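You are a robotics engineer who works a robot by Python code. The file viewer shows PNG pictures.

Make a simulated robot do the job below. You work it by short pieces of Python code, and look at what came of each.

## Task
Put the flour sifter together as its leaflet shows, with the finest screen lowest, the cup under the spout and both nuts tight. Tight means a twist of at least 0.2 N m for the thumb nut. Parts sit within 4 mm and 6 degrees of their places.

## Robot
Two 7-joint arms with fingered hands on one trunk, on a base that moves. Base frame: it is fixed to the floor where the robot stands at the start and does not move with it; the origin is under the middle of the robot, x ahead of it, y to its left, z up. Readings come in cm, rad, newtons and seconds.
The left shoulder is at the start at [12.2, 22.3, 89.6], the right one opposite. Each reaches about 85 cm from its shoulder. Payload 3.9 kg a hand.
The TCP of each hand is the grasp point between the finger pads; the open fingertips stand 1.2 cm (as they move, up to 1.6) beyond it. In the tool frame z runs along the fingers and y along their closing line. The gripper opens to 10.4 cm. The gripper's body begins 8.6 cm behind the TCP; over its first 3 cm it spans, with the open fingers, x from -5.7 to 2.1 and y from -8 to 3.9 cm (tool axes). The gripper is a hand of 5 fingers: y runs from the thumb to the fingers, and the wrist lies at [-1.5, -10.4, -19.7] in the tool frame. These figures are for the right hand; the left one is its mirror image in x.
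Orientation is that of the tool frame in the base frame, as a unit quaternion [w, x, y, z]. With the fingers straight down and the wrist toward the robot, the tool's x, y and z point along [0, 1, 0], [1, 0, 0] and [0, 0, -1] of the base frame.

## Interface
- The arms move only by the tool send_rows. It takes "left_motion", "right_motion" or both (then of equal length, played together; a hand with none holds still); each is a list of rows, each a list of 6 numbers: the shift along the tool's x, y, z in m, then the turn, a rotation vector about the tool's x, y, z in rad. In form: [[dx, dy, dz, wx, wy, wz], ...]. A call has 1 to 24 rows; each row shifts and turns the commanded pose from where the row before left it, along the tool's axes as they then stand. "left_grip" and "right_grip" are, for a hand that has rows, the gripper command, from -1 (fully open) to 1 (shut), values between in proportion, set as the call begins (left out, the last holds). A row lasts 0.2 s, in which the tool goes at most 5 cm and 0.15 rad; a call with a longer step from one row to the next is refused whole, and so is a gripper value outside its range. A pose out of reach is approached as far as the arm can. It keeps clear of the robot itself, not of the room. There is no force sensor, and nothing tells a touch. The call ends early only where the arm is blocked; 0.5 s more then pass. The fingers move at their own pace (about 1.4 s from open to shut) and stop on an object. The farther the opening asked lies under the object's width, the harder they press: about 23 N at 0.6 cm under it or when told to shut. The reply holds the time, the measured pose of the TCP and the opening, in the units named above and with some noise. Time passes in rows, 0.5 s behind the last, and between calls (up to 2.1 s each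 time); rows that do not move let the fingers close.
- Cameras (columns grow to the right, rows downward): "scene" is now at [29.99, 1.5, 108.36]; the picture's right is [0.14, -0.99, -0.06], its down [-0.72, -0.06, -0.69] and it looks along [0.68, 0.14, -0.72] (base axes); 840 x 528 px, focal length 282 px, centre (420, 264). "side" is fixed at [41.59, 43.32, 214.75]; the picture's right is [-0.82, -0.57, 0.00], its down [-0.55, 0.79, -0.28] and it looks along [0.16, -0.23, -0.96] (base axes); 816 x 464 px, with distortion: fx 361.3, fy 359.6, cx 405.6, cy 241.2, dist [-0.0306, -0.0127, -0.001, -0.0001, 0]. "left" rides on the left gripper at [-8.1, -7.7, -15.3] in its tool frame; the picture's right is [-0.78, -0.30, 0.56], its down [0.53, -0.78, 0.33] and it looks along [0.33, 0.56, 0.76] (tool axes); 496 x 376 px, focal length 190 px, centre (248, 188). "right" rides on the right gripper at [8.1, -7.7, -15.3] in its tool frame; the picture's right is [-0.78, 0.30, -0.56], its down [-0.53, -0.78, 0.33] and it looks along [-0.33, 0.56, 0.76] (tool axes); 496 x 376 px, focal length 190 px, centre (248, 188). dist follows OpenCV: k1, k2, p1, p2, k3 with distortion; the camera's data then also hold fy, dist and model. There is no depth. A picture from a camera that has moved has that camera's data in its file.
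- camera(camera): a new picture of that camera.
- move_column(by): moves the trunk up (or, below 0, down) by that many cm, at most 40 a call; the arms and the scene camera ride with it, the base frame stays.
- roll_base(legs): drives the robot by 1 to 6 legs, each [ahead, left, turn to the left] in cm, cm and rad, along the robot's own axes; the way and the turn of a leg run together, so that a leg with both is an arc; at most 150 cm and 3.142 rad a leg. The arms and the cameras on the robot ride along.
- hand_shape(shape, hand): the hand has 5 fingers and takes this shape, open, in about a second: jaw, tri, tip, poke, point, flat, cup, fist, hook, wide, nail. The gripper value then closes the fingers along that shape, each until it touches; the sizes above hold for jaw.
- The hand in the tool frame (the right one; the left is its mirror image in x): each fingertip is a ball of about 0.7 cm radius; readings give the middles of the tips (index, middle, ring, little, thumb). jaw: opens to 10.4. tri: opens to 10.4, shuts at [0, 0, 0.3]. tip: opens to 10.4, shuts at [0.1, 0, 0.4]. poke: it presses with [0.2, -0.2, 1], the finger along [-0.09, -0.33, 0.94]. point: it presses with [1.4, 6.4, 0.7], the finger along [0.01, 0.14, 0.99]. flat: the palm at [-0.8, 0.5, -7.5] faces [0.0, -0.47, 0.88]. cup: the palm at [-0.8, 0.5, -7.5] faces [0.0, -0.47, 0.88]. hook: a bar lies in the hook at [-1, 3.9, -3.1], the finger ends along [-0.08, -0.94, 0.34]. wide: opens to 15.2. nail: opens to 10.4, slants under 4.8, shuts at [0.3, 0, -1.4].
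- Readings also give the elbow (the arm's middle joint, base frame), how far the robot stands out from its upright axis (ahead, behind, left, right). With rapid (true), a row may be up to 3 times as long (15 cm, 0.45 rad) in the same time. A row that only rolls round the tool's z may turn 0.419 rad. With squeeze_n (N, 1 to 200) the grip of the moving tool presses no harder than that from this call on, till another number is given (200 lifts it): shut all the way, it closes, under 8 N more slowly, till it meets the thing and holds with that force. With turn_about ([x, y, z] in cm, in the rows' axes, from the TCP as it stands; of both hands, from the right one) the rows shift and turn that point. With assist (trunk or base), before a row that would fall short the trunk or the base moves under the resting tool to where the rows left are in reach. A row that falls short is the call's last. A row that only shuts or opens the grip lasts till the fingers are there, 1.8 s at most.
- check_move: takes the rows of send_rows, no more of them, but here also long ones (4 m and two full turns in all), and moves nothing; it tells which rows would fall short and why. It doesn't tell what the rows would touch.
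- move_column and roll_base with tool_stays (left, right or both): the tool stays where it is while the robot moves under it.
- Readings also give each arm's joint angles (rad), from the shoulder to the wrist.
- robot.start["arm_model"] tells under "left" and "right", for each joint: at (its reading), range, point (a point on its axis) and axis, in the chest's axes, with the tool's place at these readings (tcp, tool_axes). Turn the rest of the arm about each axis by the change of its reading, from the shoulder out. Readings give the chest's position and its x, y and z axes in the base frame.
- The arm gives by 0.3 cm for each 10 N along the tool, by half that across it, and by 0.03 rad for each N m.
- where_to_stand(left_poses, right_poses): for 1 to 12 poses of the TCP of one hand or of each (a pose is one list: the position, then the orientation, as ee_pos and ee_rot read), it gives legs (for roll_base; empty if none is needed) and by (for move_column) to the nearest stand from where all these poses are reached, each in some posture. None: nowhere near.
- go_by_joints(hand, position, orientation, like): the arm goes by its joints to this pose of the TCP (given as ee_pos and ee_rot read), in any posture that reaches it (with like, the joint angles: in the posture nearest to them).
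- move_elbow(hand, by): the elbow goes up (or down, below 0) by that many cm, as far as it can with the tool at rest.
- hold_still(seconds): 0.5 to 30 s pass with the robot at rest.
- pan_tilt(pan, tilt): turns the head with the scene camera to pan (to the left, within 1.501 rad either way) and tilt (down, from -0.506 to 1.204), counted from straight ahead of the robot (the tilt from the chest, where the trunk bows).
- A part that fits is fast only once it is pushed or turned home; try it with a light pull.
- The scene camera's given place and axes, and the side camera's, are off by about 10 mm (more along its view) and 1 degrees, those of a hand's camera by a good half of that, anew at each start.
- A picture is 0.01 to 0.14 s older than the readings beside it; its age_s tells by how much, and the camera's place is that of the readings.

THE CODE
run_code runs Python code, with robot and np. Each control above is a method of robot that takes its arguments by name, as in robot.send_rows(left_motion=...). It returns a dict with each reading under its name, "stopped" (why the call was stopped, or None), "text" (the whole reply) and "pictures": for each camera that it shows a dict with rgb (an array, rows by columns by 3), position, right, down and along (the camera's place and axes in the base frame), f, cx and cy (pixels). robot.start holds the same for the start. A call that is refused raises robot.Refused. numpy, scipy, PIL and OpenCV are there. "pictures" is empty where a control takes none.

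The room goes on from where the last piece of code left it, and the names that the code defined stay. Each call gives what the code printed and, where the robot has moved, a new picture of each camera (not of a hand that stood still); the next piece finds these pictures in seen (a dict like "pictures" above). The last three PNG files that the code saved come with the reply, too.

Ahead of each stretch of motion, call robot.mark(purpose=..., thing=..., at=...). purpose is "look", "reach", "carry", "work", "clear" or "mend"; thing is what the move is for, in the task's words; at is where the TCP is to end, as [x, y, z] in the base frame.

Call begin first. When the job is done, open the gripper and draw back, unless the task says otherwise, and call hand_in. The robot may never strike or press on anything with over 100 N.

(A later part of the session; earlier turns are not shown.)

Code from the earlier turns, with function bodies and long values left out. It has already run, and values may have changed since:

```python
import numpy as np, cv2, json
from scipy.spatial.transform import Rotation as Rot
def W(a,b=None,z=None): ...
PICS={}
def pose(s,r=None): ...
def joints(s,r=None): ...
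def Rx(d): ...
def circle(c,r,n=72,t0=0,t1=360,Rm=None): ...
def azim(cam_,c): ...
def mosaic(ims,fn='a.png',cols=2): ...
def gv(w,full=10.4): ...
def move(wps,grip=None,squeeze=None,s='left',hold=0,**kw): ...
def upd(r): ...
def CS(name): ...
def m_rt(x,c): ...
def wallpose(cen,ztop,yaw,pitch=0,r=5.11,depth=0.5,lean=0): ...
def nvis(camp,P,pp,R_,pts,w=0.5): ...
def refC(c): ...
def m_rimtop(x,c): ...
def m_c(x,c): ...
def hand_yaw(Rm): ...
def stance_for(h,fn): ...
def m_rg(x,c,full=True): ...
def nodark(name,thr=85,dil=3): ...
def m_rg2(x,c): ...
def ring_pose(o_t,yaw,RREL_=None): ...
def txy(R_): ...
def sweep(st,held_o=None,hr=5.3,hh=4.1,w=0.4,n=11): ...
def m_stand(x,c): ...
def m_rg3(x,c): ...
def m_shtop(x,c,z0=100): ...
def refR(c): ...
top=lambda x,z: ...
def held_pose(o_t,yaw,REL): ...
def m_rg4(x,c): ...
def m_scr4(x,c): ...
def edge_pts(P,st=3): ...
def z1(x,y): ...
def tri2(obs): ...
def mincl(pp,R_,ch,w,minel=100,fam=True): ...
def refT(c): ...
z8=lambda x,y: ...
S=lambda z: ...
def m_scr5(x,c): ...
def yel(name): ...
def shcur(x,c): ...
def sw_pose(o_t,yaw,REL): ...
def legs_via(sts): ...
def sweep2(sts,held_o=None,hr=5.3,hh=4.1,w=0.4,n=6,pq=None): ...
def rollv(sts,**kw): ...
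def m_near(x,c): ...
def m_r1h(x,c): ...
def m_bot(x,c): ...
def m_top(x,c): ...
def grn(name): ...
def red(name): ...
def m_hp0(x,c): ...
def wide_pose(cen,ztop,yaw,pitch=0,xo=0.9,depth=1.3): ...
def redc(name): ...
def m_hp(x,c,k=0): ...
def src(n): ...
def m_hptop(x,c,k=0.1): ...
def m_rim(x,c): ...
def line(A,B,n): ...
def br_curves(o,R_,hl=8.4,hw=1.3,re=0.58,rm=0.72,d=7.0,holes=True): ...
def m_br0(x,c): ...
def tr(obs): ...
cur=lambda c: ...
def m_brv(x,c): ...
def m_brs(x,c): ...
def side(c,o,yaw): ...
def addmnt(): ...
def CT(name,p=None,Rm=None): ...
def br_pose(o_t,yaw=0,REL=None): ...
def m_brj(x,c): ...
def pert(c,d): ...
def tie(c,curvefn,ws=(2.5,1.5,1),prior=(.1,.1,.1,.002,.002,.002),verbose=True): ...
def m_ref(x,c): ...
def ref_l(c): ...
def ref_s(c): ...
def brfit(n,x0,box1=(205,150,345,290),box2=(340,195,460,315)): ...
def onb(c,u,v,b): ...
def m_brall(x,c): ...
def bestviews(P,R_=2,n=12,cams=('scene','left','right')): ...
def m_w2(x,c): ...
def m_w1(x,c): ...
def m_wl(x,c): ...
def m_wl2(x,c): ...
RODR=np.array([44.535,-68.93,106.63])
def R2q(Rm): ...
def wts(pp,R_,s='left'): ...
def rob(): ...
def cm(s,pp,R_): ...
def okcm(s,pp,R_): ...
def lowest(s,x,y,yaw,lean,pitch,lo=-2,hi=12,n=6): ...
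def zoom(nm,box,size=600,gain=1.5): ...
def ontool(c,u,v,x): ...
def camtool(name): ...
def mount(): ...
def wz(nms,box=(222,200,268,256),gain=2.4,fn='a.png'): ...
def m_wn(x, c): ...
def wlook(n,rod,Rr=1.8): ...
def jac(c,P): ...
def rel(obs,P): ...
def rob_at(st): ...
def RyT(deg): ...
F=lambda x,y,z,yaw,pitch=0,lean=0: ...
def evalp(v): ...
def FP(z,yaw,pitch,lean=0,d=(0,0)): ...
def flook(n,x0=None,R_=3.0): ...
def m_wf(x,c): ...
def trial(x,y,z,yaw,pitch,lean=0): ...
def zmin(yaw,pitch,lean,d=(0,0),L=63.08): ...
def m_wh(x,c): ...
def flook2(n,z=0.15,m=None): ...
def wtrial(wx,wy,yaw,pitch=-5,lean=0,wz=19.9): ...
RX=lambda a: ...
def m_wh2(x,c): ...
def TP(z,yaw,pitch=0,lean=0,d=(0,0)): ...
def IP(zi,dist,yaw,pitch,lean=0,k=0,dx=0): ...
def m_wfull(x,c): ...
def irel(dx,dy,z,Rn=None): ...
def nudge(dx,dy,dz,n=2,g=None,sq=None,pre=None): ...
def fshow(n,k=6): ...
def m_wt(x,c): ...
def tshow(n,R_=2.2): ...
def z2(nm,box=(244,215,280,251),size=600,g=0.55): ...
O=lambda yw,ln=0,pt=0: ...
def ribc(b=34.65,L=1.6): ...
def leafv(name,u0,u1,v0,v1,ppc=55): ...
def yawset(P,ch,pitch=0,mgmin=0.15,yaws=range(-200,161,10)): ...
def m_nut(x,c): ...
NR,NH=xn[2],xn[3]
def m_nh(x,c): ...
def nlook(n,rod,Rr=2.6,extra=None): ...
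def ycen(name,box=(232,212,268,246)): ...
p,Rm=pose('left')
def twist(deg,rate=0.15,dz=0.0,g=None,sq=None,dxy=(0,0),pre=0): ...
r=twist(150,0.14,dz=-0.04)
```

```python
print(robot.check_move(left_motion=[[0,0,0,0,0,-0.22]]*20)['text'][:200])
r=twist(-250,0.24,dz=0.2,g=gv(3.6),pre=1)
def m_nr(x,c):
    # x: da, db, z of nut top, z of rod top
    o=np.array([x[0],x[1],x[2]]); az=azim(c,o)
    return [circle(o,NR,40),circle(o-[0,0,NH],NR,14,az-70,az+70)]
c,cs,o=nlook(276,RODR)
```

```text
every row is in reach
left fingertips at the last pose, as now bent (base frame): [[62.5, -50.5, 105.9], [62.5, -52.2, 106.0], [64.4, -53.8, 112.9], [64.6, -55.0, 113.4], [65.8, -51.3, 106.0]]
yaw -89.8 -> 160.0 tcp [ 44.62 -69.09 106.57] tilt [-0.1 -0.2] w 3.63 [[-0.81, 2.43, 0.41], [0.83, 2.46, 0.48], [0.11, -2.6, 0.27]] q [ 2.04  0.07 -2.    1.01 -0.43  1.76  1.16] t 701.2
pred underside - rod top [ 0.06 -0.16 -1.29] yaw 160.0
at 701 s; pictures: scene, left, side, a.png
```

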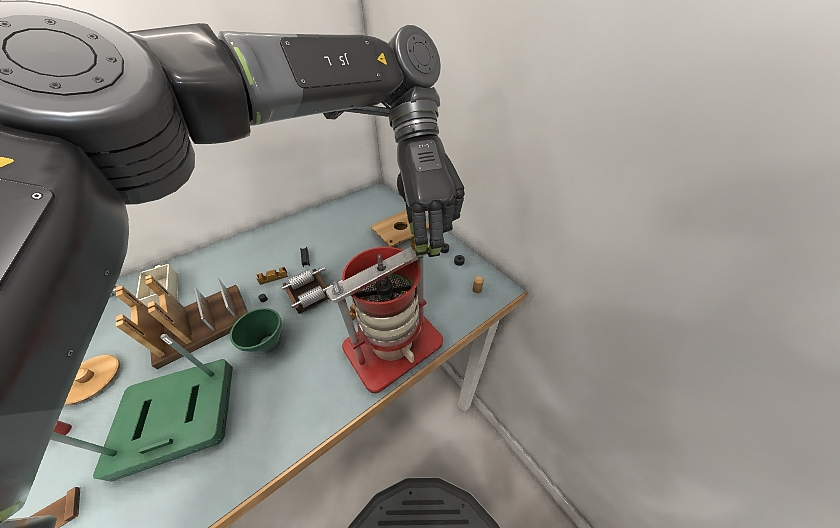

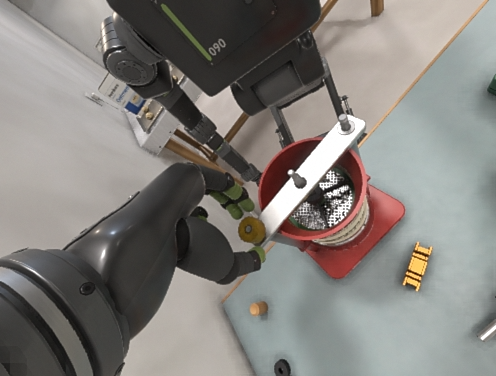

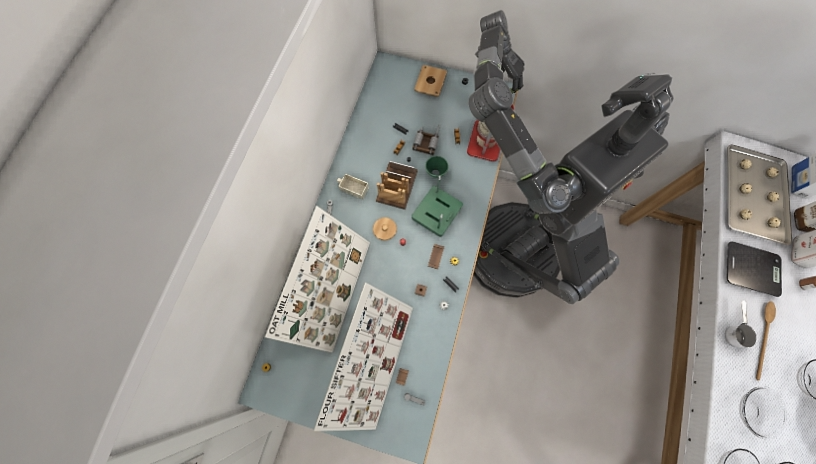

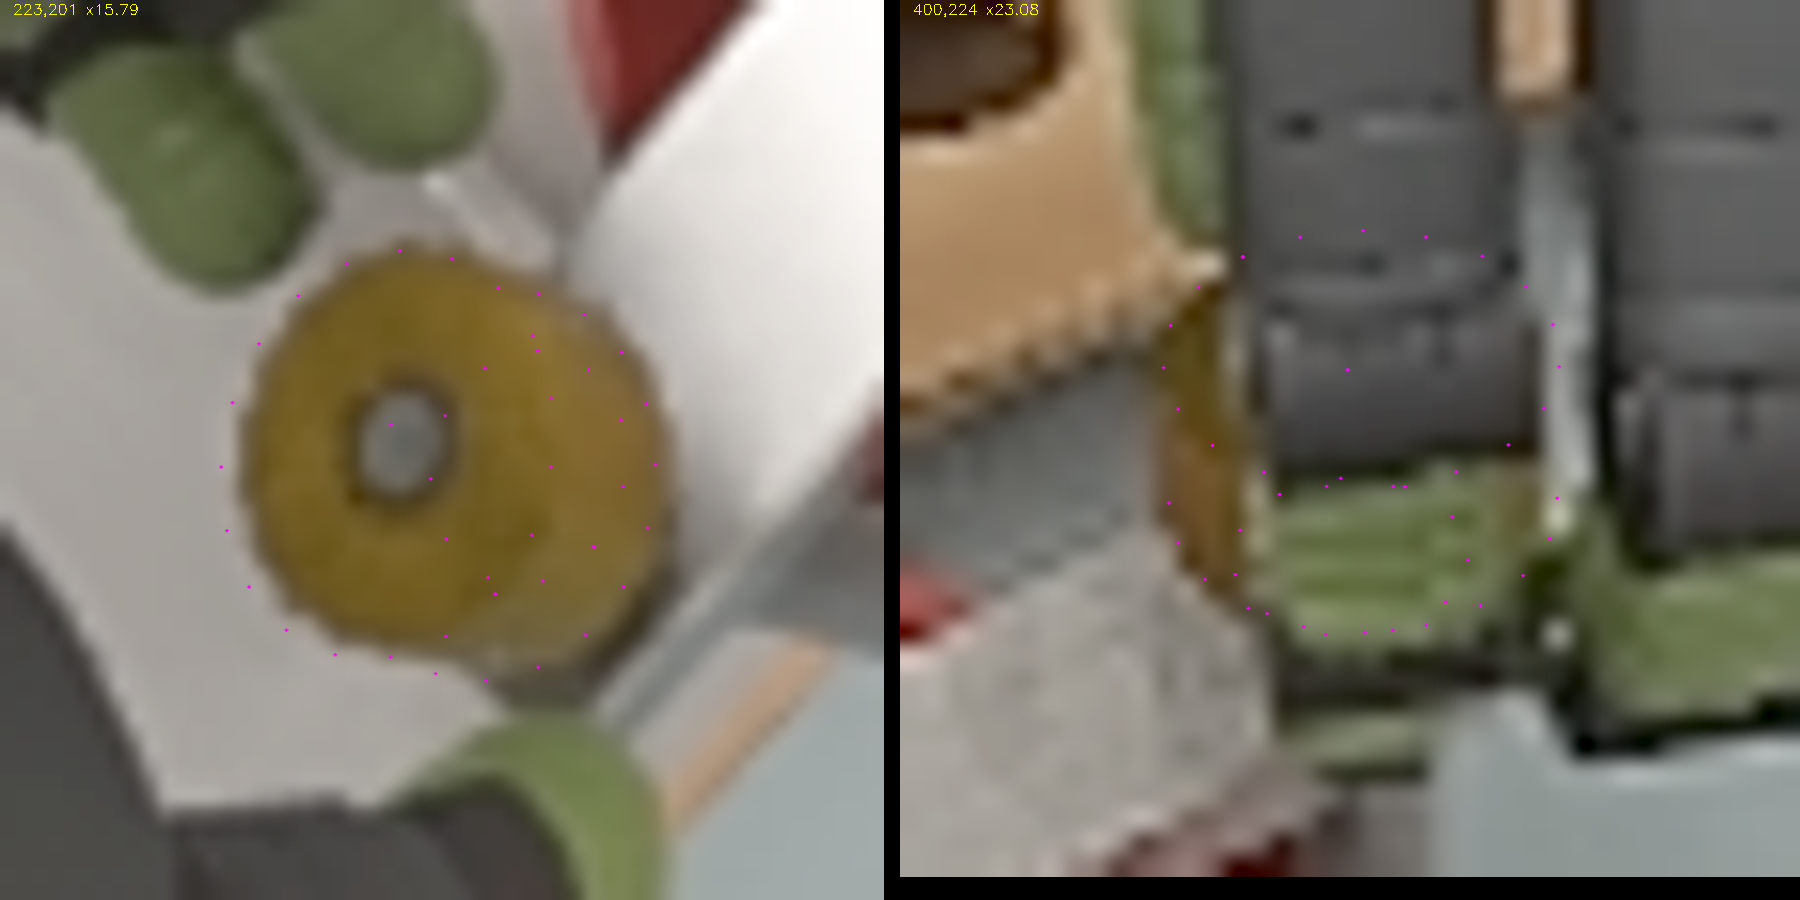

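```python
r=twist(250,0.2,dz=-0.2,g=1,sq=12,pre=1)
c,cs,o=nlook(277,RODR); print([ycen('s%d'%n,(408,228,432,254)) for n in (275,277)])
```

```text
yaw 160.0 -> -89.9 tcp [ 44.59 -68.73 106.44] tilt [ 0.1 -0.1] w 1.94 [[-0.9, 1.64, 0.35], [0.8, 1.68, 0.3], [0.02, -1.85, 0.38]] q [ 1.98  0.56 -1.66  1.89 -1.54  0.98 -2.66] t 707.1
pred underside - rod top [ 0.07  0.18 -1.42] yaw -89.9
[(array([418.693, 240.32 ]), np.float64(289.9349084885387)), (array([418.849, 240.123]), np.float64(288.95220060482404))]
at 707 s; pictures: scene, left, side, a.png
```

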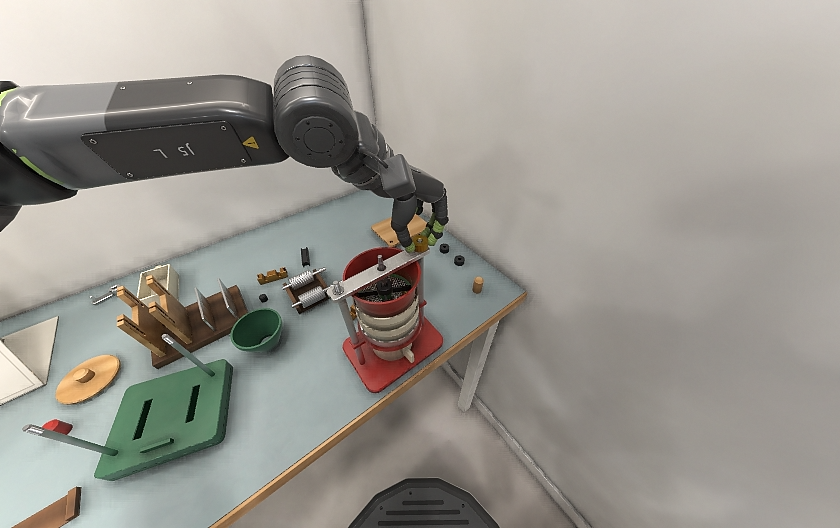

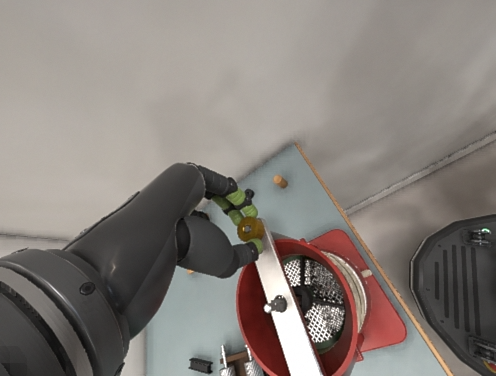

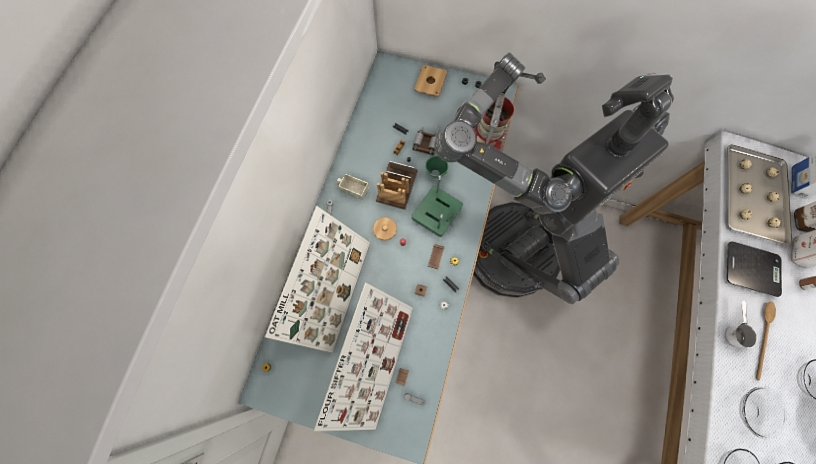

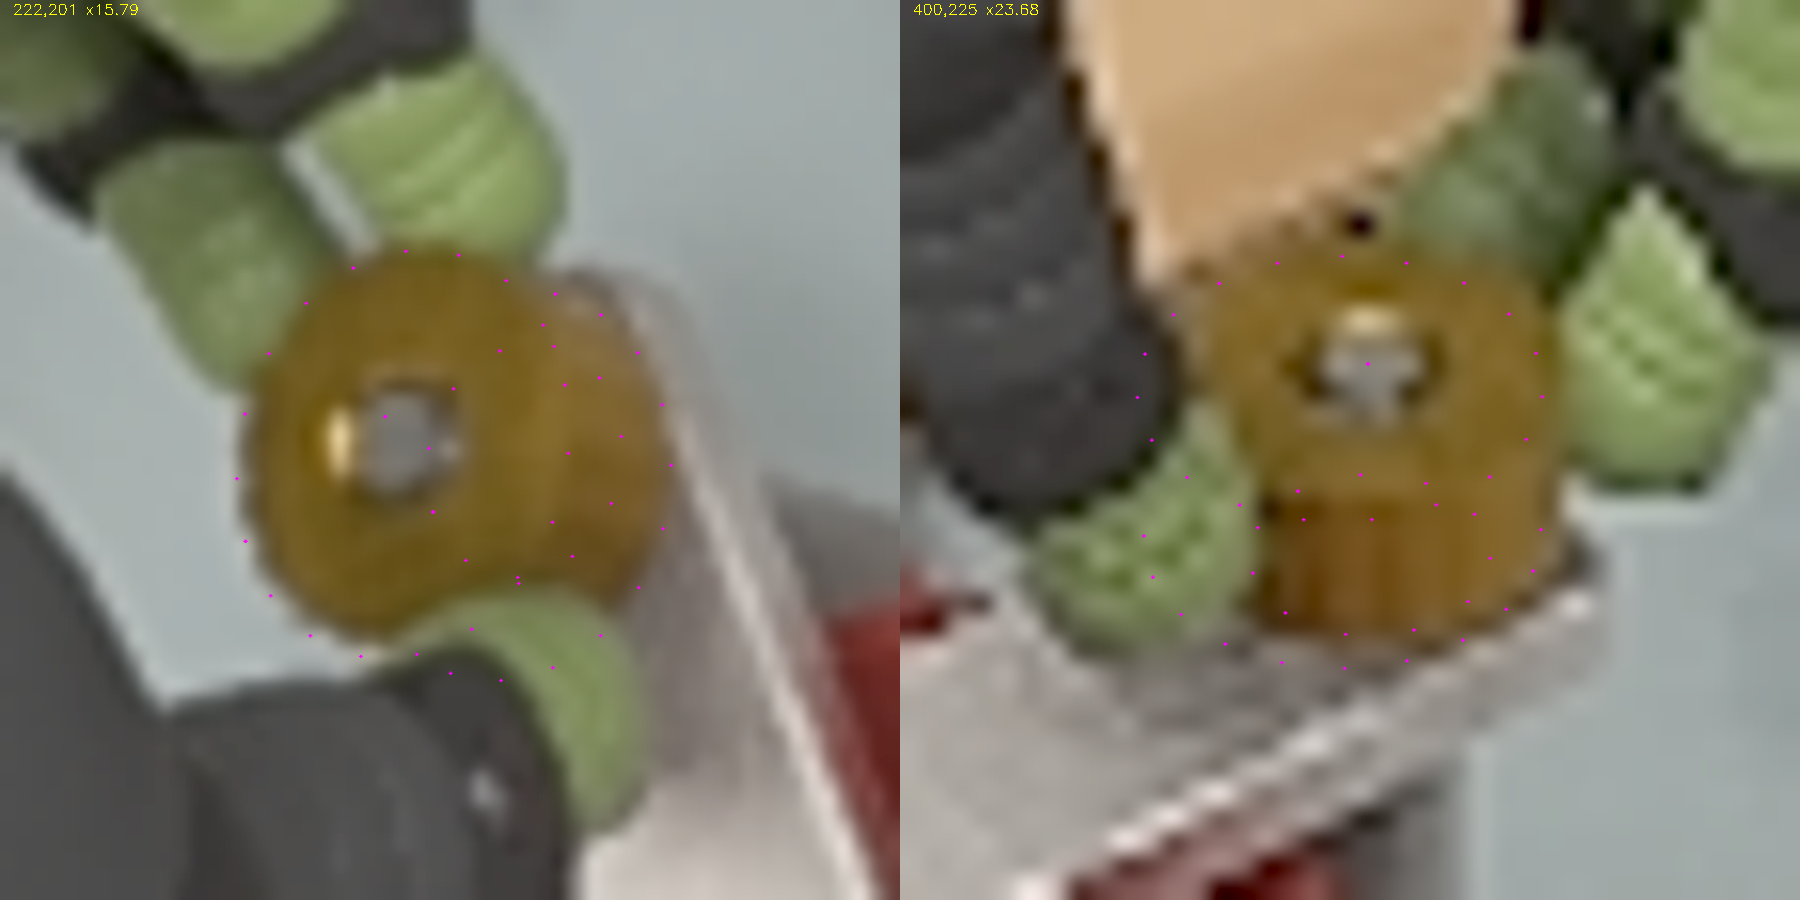

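```python
from scipy import ndimage as ndi, optimize as opt
def shift(n0,n1,box,mask=None,feat=None):
    f=feat or (lambda a:a.astype(float))
    A=f(PICS[n0]['rgb']); Bm=f(PICS[n1]['rgb']); A=A[...,None] if A.ndim==2 else A; Bm=Bm[...,None] if Bm.ndim==2 else Bm
    A=ndi.gaussian_filter(A,(0.6,0.6,0)); Bm=ndi.gaussian_filter(Bm,(0.6,0.6,0))
    Y,X=np.mgrid[box[1]:box[3],box[0]:box[2]]; w=np.ones(X.shape) if mask is None else mask(X,Y)
    sub=Bm[box[1]-8:box[3]+8,box[0]-8:box[2]+8]
    def res(x): return np.concatenate([((ndi.map_coordinates(sub[...,k],[Y-box[1]+8+x[1],X-box[0]+8+x[0]],order=3)*x[2]-A[Y,X,k])*w).ravel() for k in range(A.shape[2])])
    s=opt.least_squares(res,[0,0,1],loss='soft_l1',f_scale=6); return s.x[:2]
def nutdrop(n0,n1,st_box=(352,256,400,285),nb=(414,243,428,253)):
    a=shift(n0,n1,st_box); b=shift(n0,n1,nb,feat=lambda im:(im[...,0].astype(float)-im[...,2])); J=jac(CS(n1),RODR-[0,0,1]); print(n0,n1,'stand',a.round(2),'nut',b.round(2),'dz %.3f'%((b-a)[1]/J[1,2]))
nutdrop('s274','s275'); nutdrop('s275','s277'); nutdrop('s273','s274'); nutdrop('s272','s273')
mosaic([zoom(n,(404,226,436,258)) for n in ('s274','s275','s277')],'a.png',3)
```

```text
s274 s275 stand [1.   1.98] nut [0.53 2.4 ] dz -0.086
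s275 s277 stand [-0.05 -0.47] nut [-0.1  -0.02] dz -0.093
s273 s274 stand [-0.02 -0.06] nut [-0.04 -0.02] dz -0.008
s272 s273 stand [ 0.16 -0.05] nut [0.18 1.41] dz -0.299
at 707 s; pictures: a.png
```

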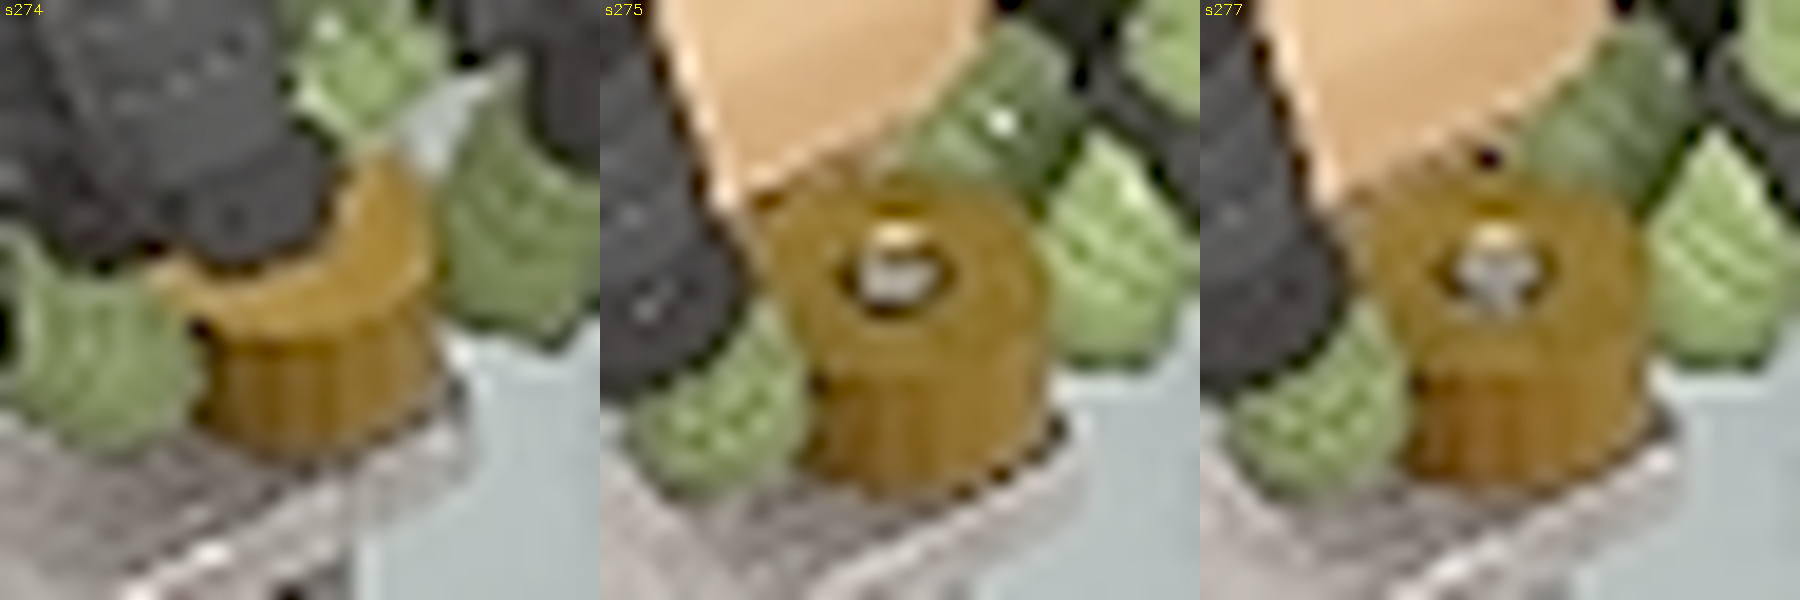

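```python
print(robot.check_move(left_motion=[[0,0,0,0,0,-0.23]]*22)['text'][:100])
r=twist(-290,0.27,dz=0.0,g=gv(3.6),pre=1)
r=twist(290,0.235,dz=-0.1,g=1,sq=10,pre=1)
c,cs,o=nlook(278,RODR); nutdrop('s277','s278')
```

```text
every row is in reach
left fingertips at the last pose, as now bent (base frame): [[62.2, -51.6, 105
yaw -89.9 -> -159.6 tcp [ 44.53 -68.83 106.35] tilt [-0.2 -0.2] w 3.47 [[-0.9, 2.49, 0.37], [0.82, 2.51, 0.4], [0.03, -2.67, 0.29]] q [ 2.18  0.27 -2.14  1.35 -0.28  1.22  1.66] t 712.6
yaw -159.6 -> -90.0 tcp [ 44.69 -68.78 106.26] tilt [ 0.1 -0.2] w 2.09 [[-0.8, 1.69, 0.38], [0.89, 1.57, 0.31], [-0.09, -1.85, 0.27]] q [ 2.01  0.56 -1.69  1.89 -1.51  0.96 -2.67] t 718.6
pred underside - rod top [ 0.17  0.12 -1.6 ] yaw -90.0
s277 s278 stand [-0.31 -0.97] nut [-0.01 -0.66] dz -0.065
at 719 s; pictures: scene, side, a.png
```

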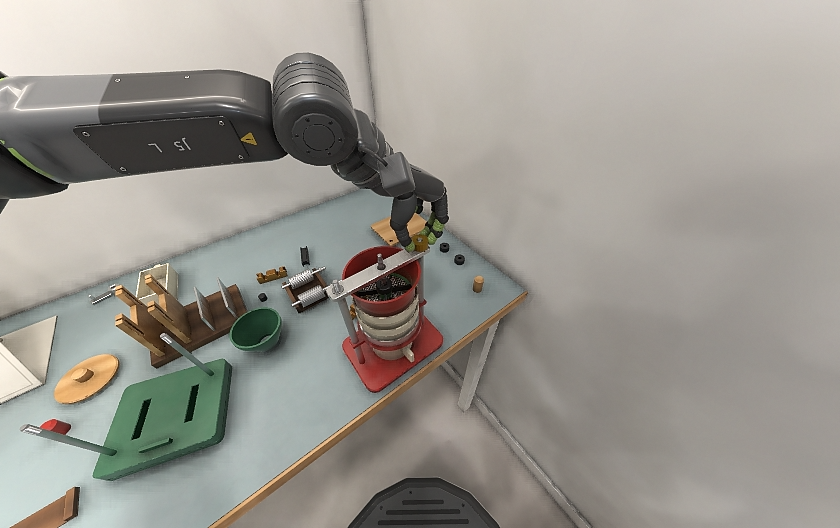

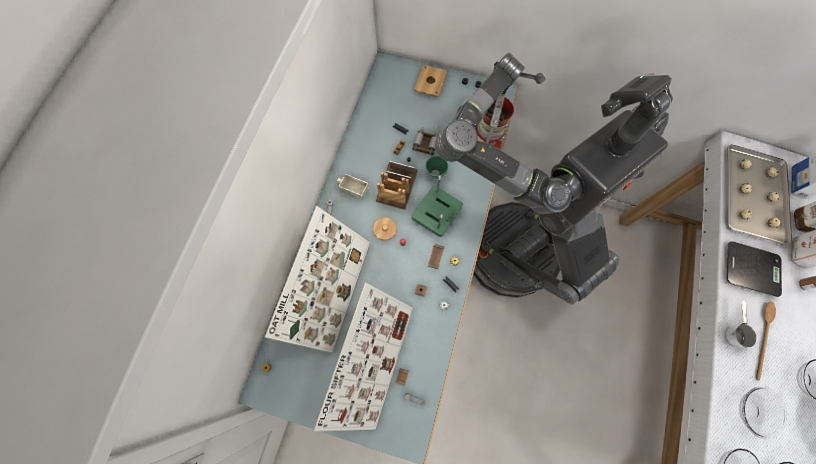

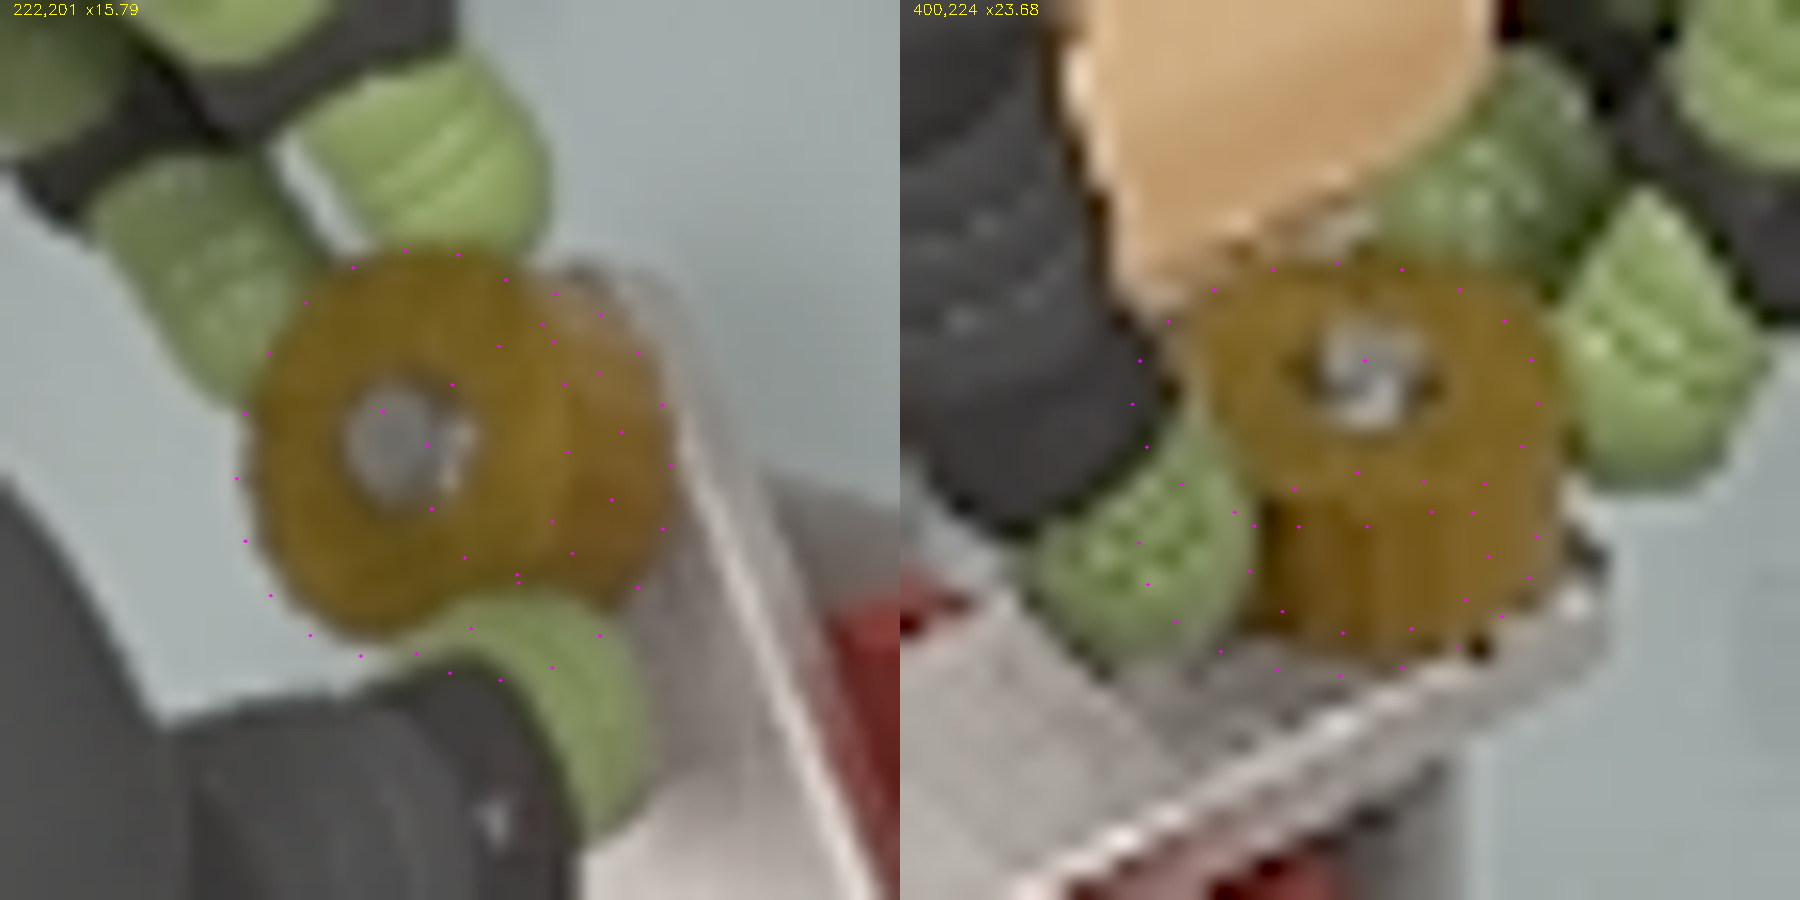

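```python
def standchk(n0,n1):
    bg=shift(n0,n1,(100,365,235,470)); bg2=shift(n0,n1,(432,268,490,298)); b1=shift(n0,n1,(342,340,385,394)); b2=shift(n0,n1,(415,318,445,360)); print('bg',bg.round(2),bg2.round(2),'base',b1.round(2),b2.round(2))
r=twist(-290,0.27,dz=0.0,g=gv(3.6),pre=1)
r=twist(290,0.235,dz=-0.1,g=1,sq=10,pre=1)
c,cs,o=nlook(279,RODR); nutdrop('s278','s279'); standchk('s269','s279')
```

```text
yaw -90.0 -> -159.8 tcp [ 44.58 -68.8  106.28] tilt [-0.3  0.2] w 3.58 [[-0.8, 2.5, 0.47], [0.88, 2.47, 0.42], [-0.05, -2.54, 0.32]] q [ 2.17  0.27 -2.13  1.34 -0.28  1.23  1.66] t 724.1
yaw -159.8 -> -89.6 tcp [ 44.61 -68.76 106.29] tilt [-0.3 -0.2] w 1.85 [[-0.89, 1.54, 0.33], [0.89, 1.63, 0.44], [-0.02, -1.83, 0.28]] q [ 2.01  0.56 -1.69  1.89 -1.52  0.96 -2.66] t 730.1
pred underside - rod top [ 0.08  0.15 -1.57] yaw -89.6
s278 s279 stand [0.18 0.48] nut [0.19 0.81] dz -0.068
bg [-0.66 -0.6 ] [ 0.78 -1.21] base [ 0.29 -0.69] [ 0.49 -0.7 ]
at 730 s; pictures: scene, side, a.png
```

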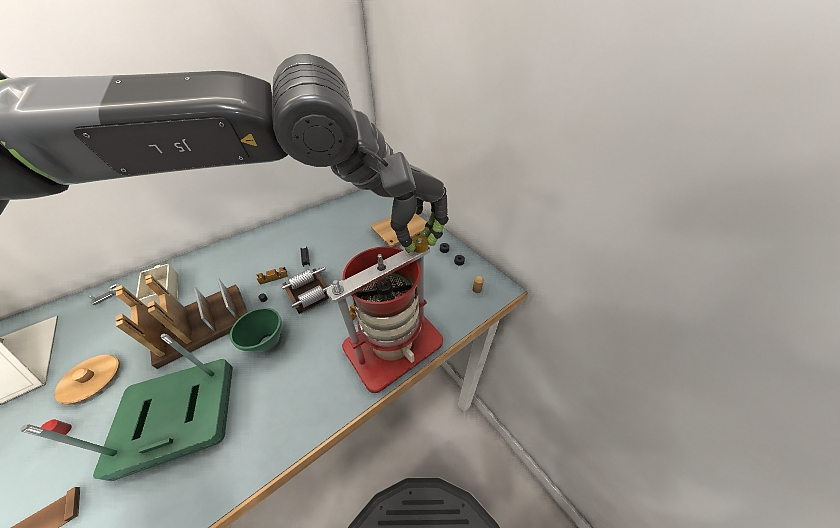

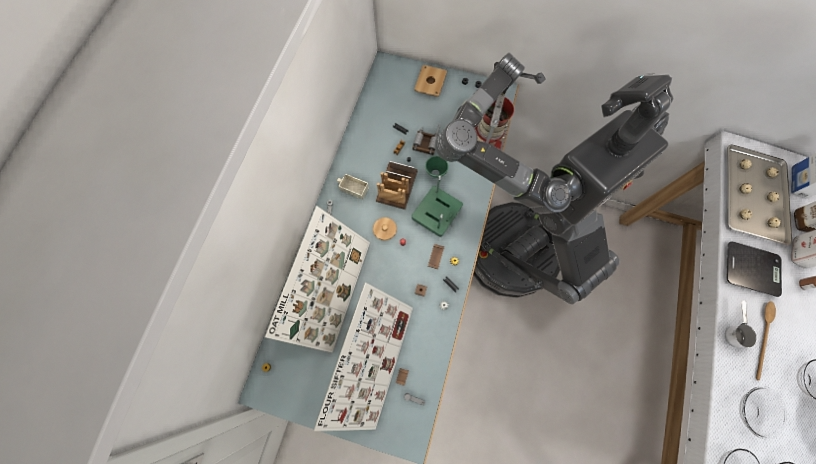

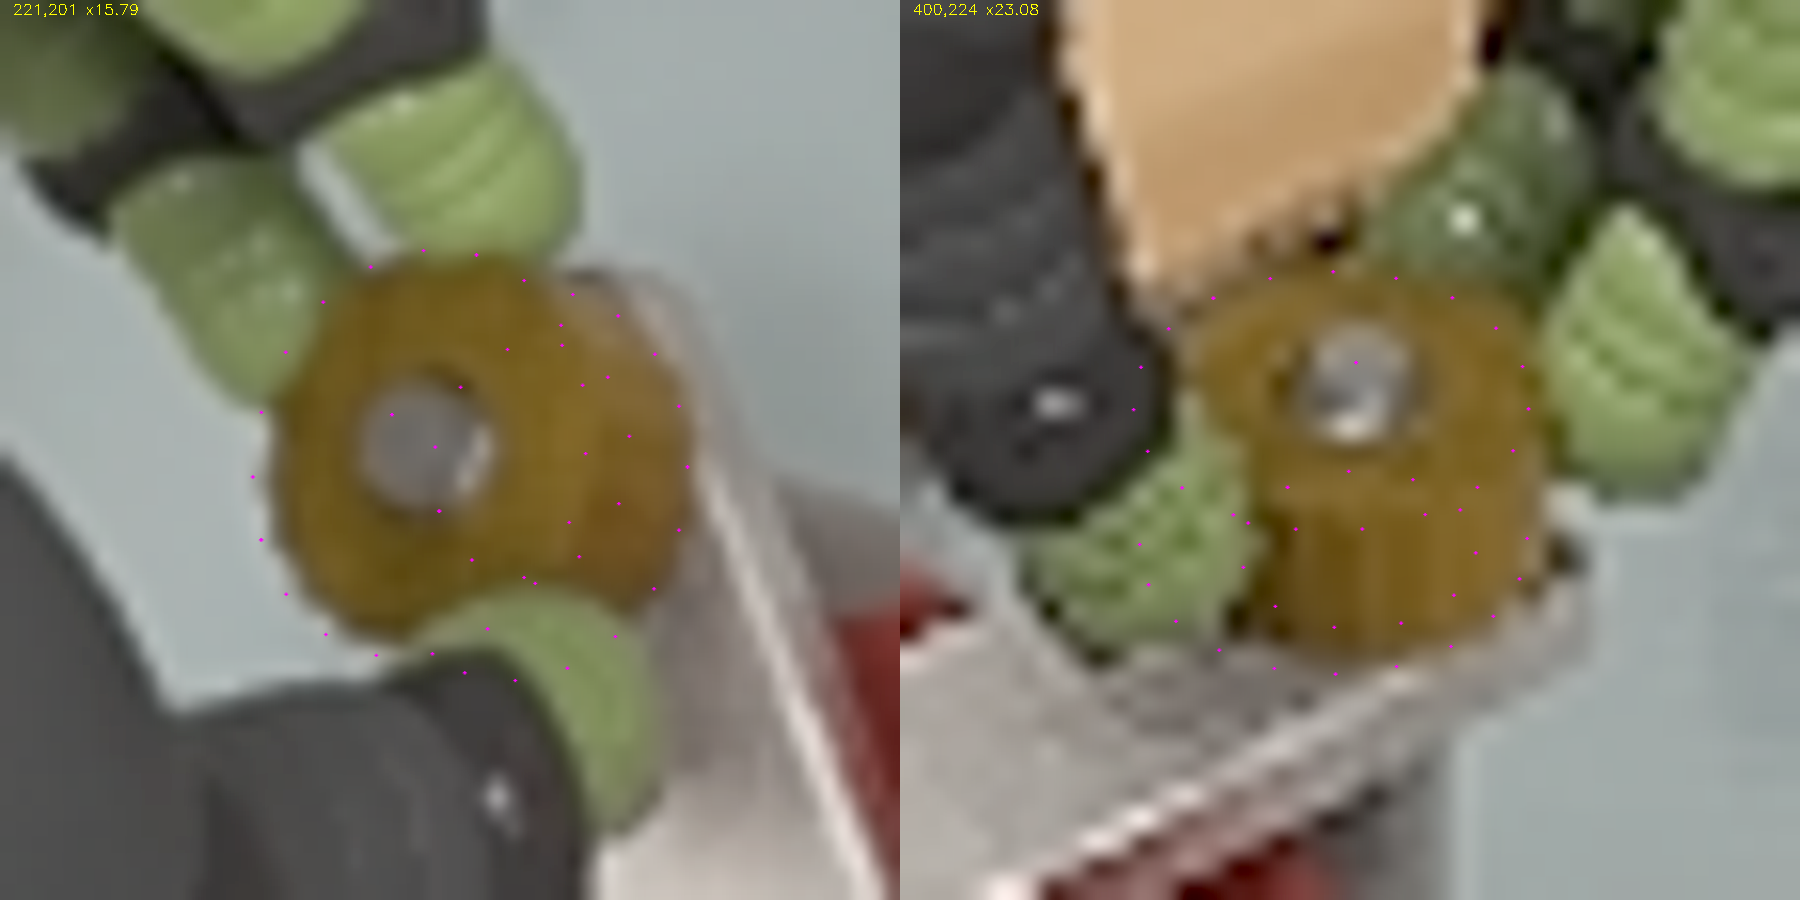

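```python
r=twist(-290,0.27,dz=0.0,g=gv(3.6),pre=1)
r=twist(150,0.2,dz=-0.04,g=1,sq=10,pre=1)
c,cs,o=nlook(280,RODR)
```

```text
yaw -89.6 -> -159.6 tcp [ 44.53 -68.86 106.39] tilt [-0.1  0.2] w 3.53 [[-0.79, 2.5, 0.35], [0.86, 2.5, 0.38], [-0.03, -2.61, 0.29]] q [ 2.18  0.26 -2.14  1.35 -0.28  1.23  1.66] t 735.5
yaw -159.6 -> 50.0 tcp [ 44.61 -68.94 106.35] tilt [-0.   0.2] w 1.75 [[-0.93, 1.61, 0.4], [0.97, 1.63, 0.38], [0.03, -1.81, 0.32]] q [ 2.1  -0.08 -1.87  1.31 -1.25  2.01 -0.39] t 740.0
pred underside - rod top [ 0.08  0.02 -1.51] yaw 50.0
at 740 s; pictures: scene, left, side, a.png
```

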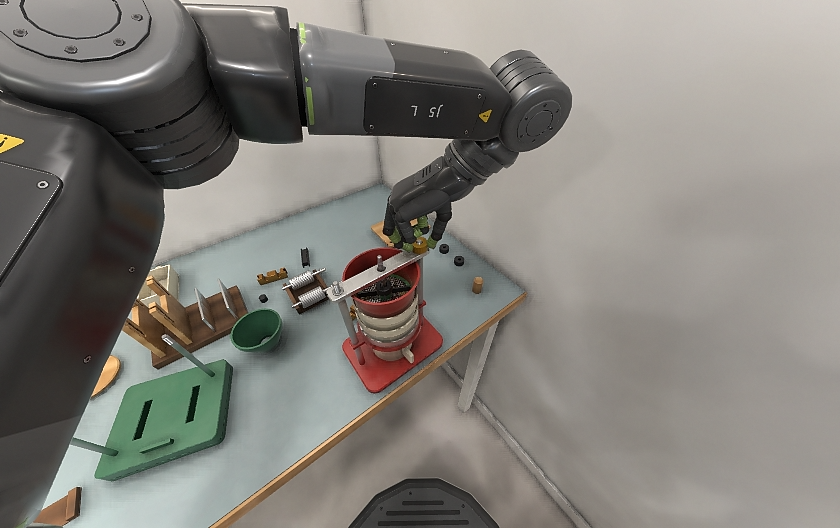

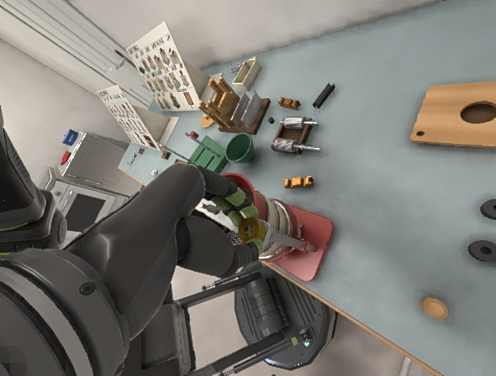

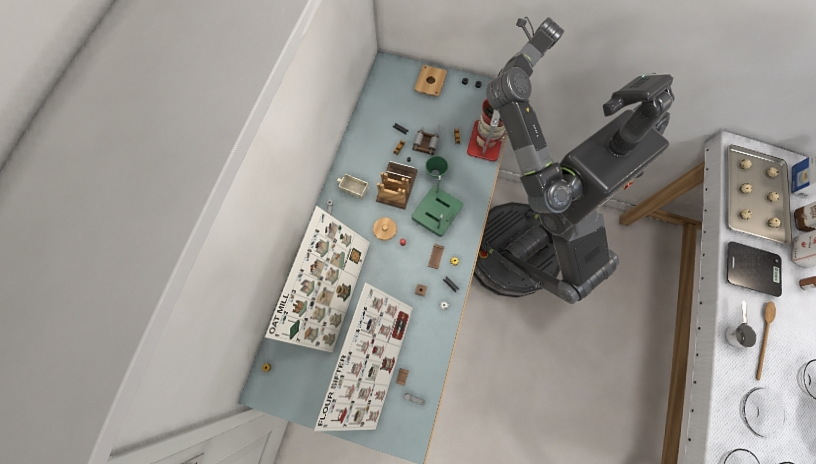

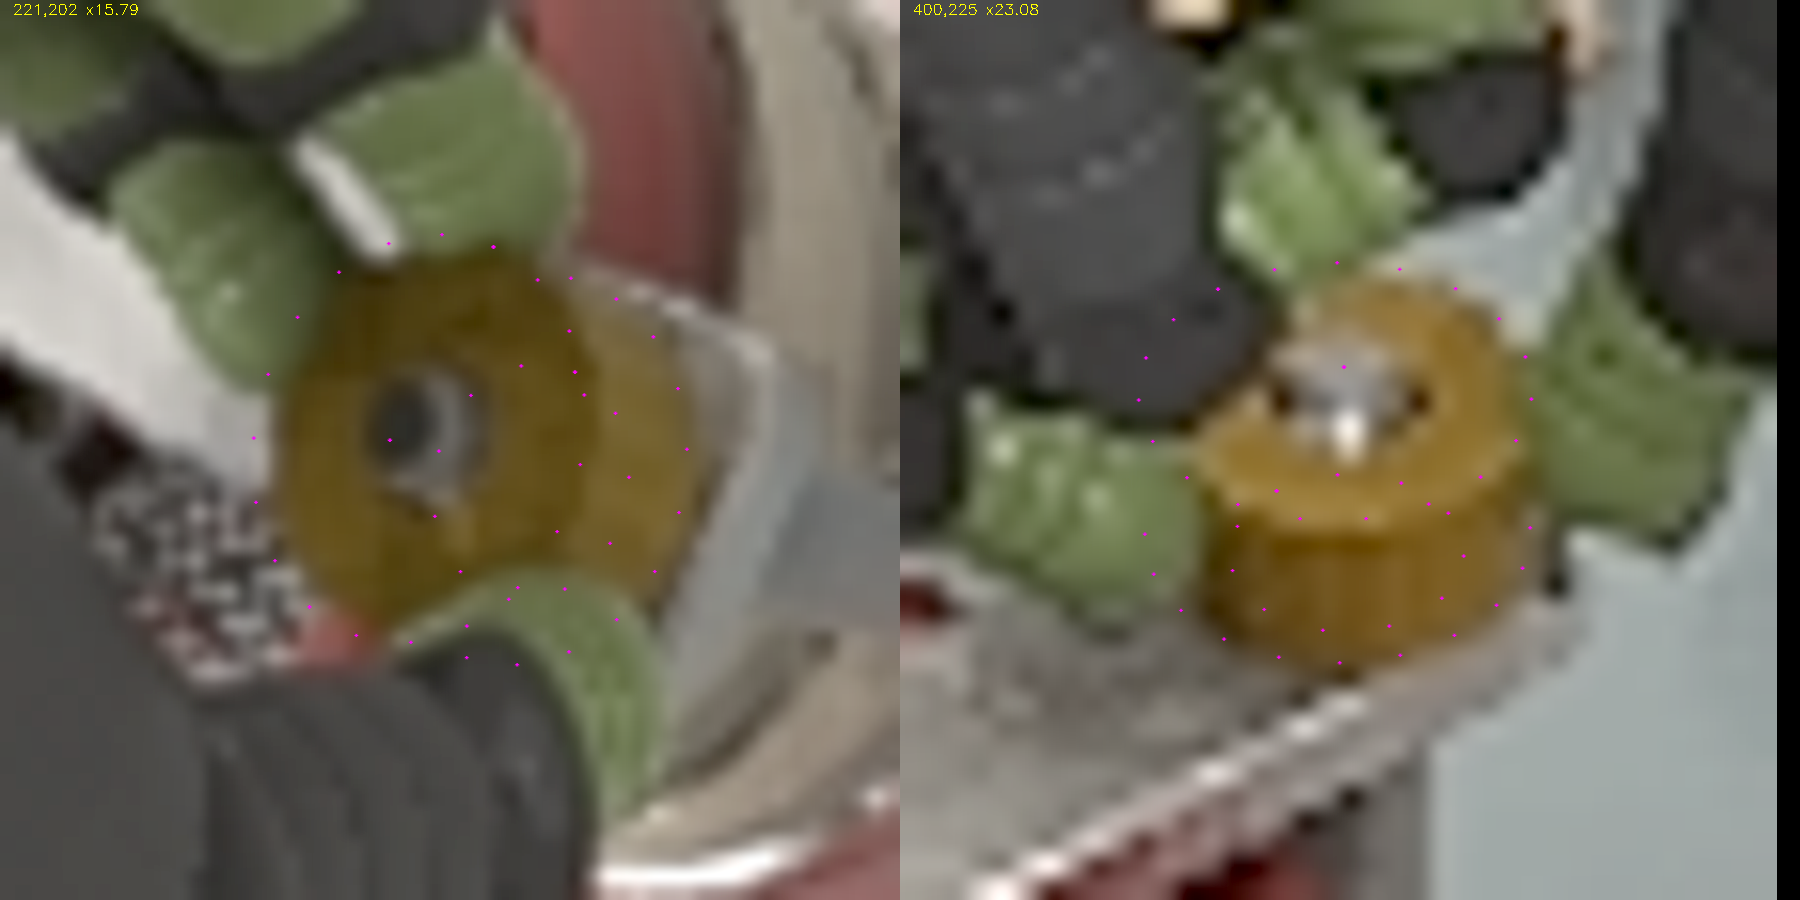

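```python
r=twist(140,0.18,dz=-0.08)
c,cs,o=nlook(281,RODR); nutdrop('s279','s281'); standchk('s269','s281')
```

```text
yaw 50.0 -> -89.7 tcp [ 44.67 -68.89 106.23] tilt [ 0.1 -0. ] w 1.8 [[-0.93, 1.61, 0.4], [0.82, 1.57, 0.23], [0.03, -1.81, 0.32]] q [ 1.98  0.56 -1.67  1.89 -1.54  0.98 -2.66] t 743.3
pred underside - rod top [ 0.15  0.02 -1.63] yaw -89.7
s279 s281 stand [0.39 0.83] nut [0.08 1.47] dz -0.132
bg [ 0.2  -0.29] [ 0.62 -0.35] base [ 0.55 -0.26] [ 0.53 -0.26]
at 743 s; pictures: scene, left, side, a.png
```

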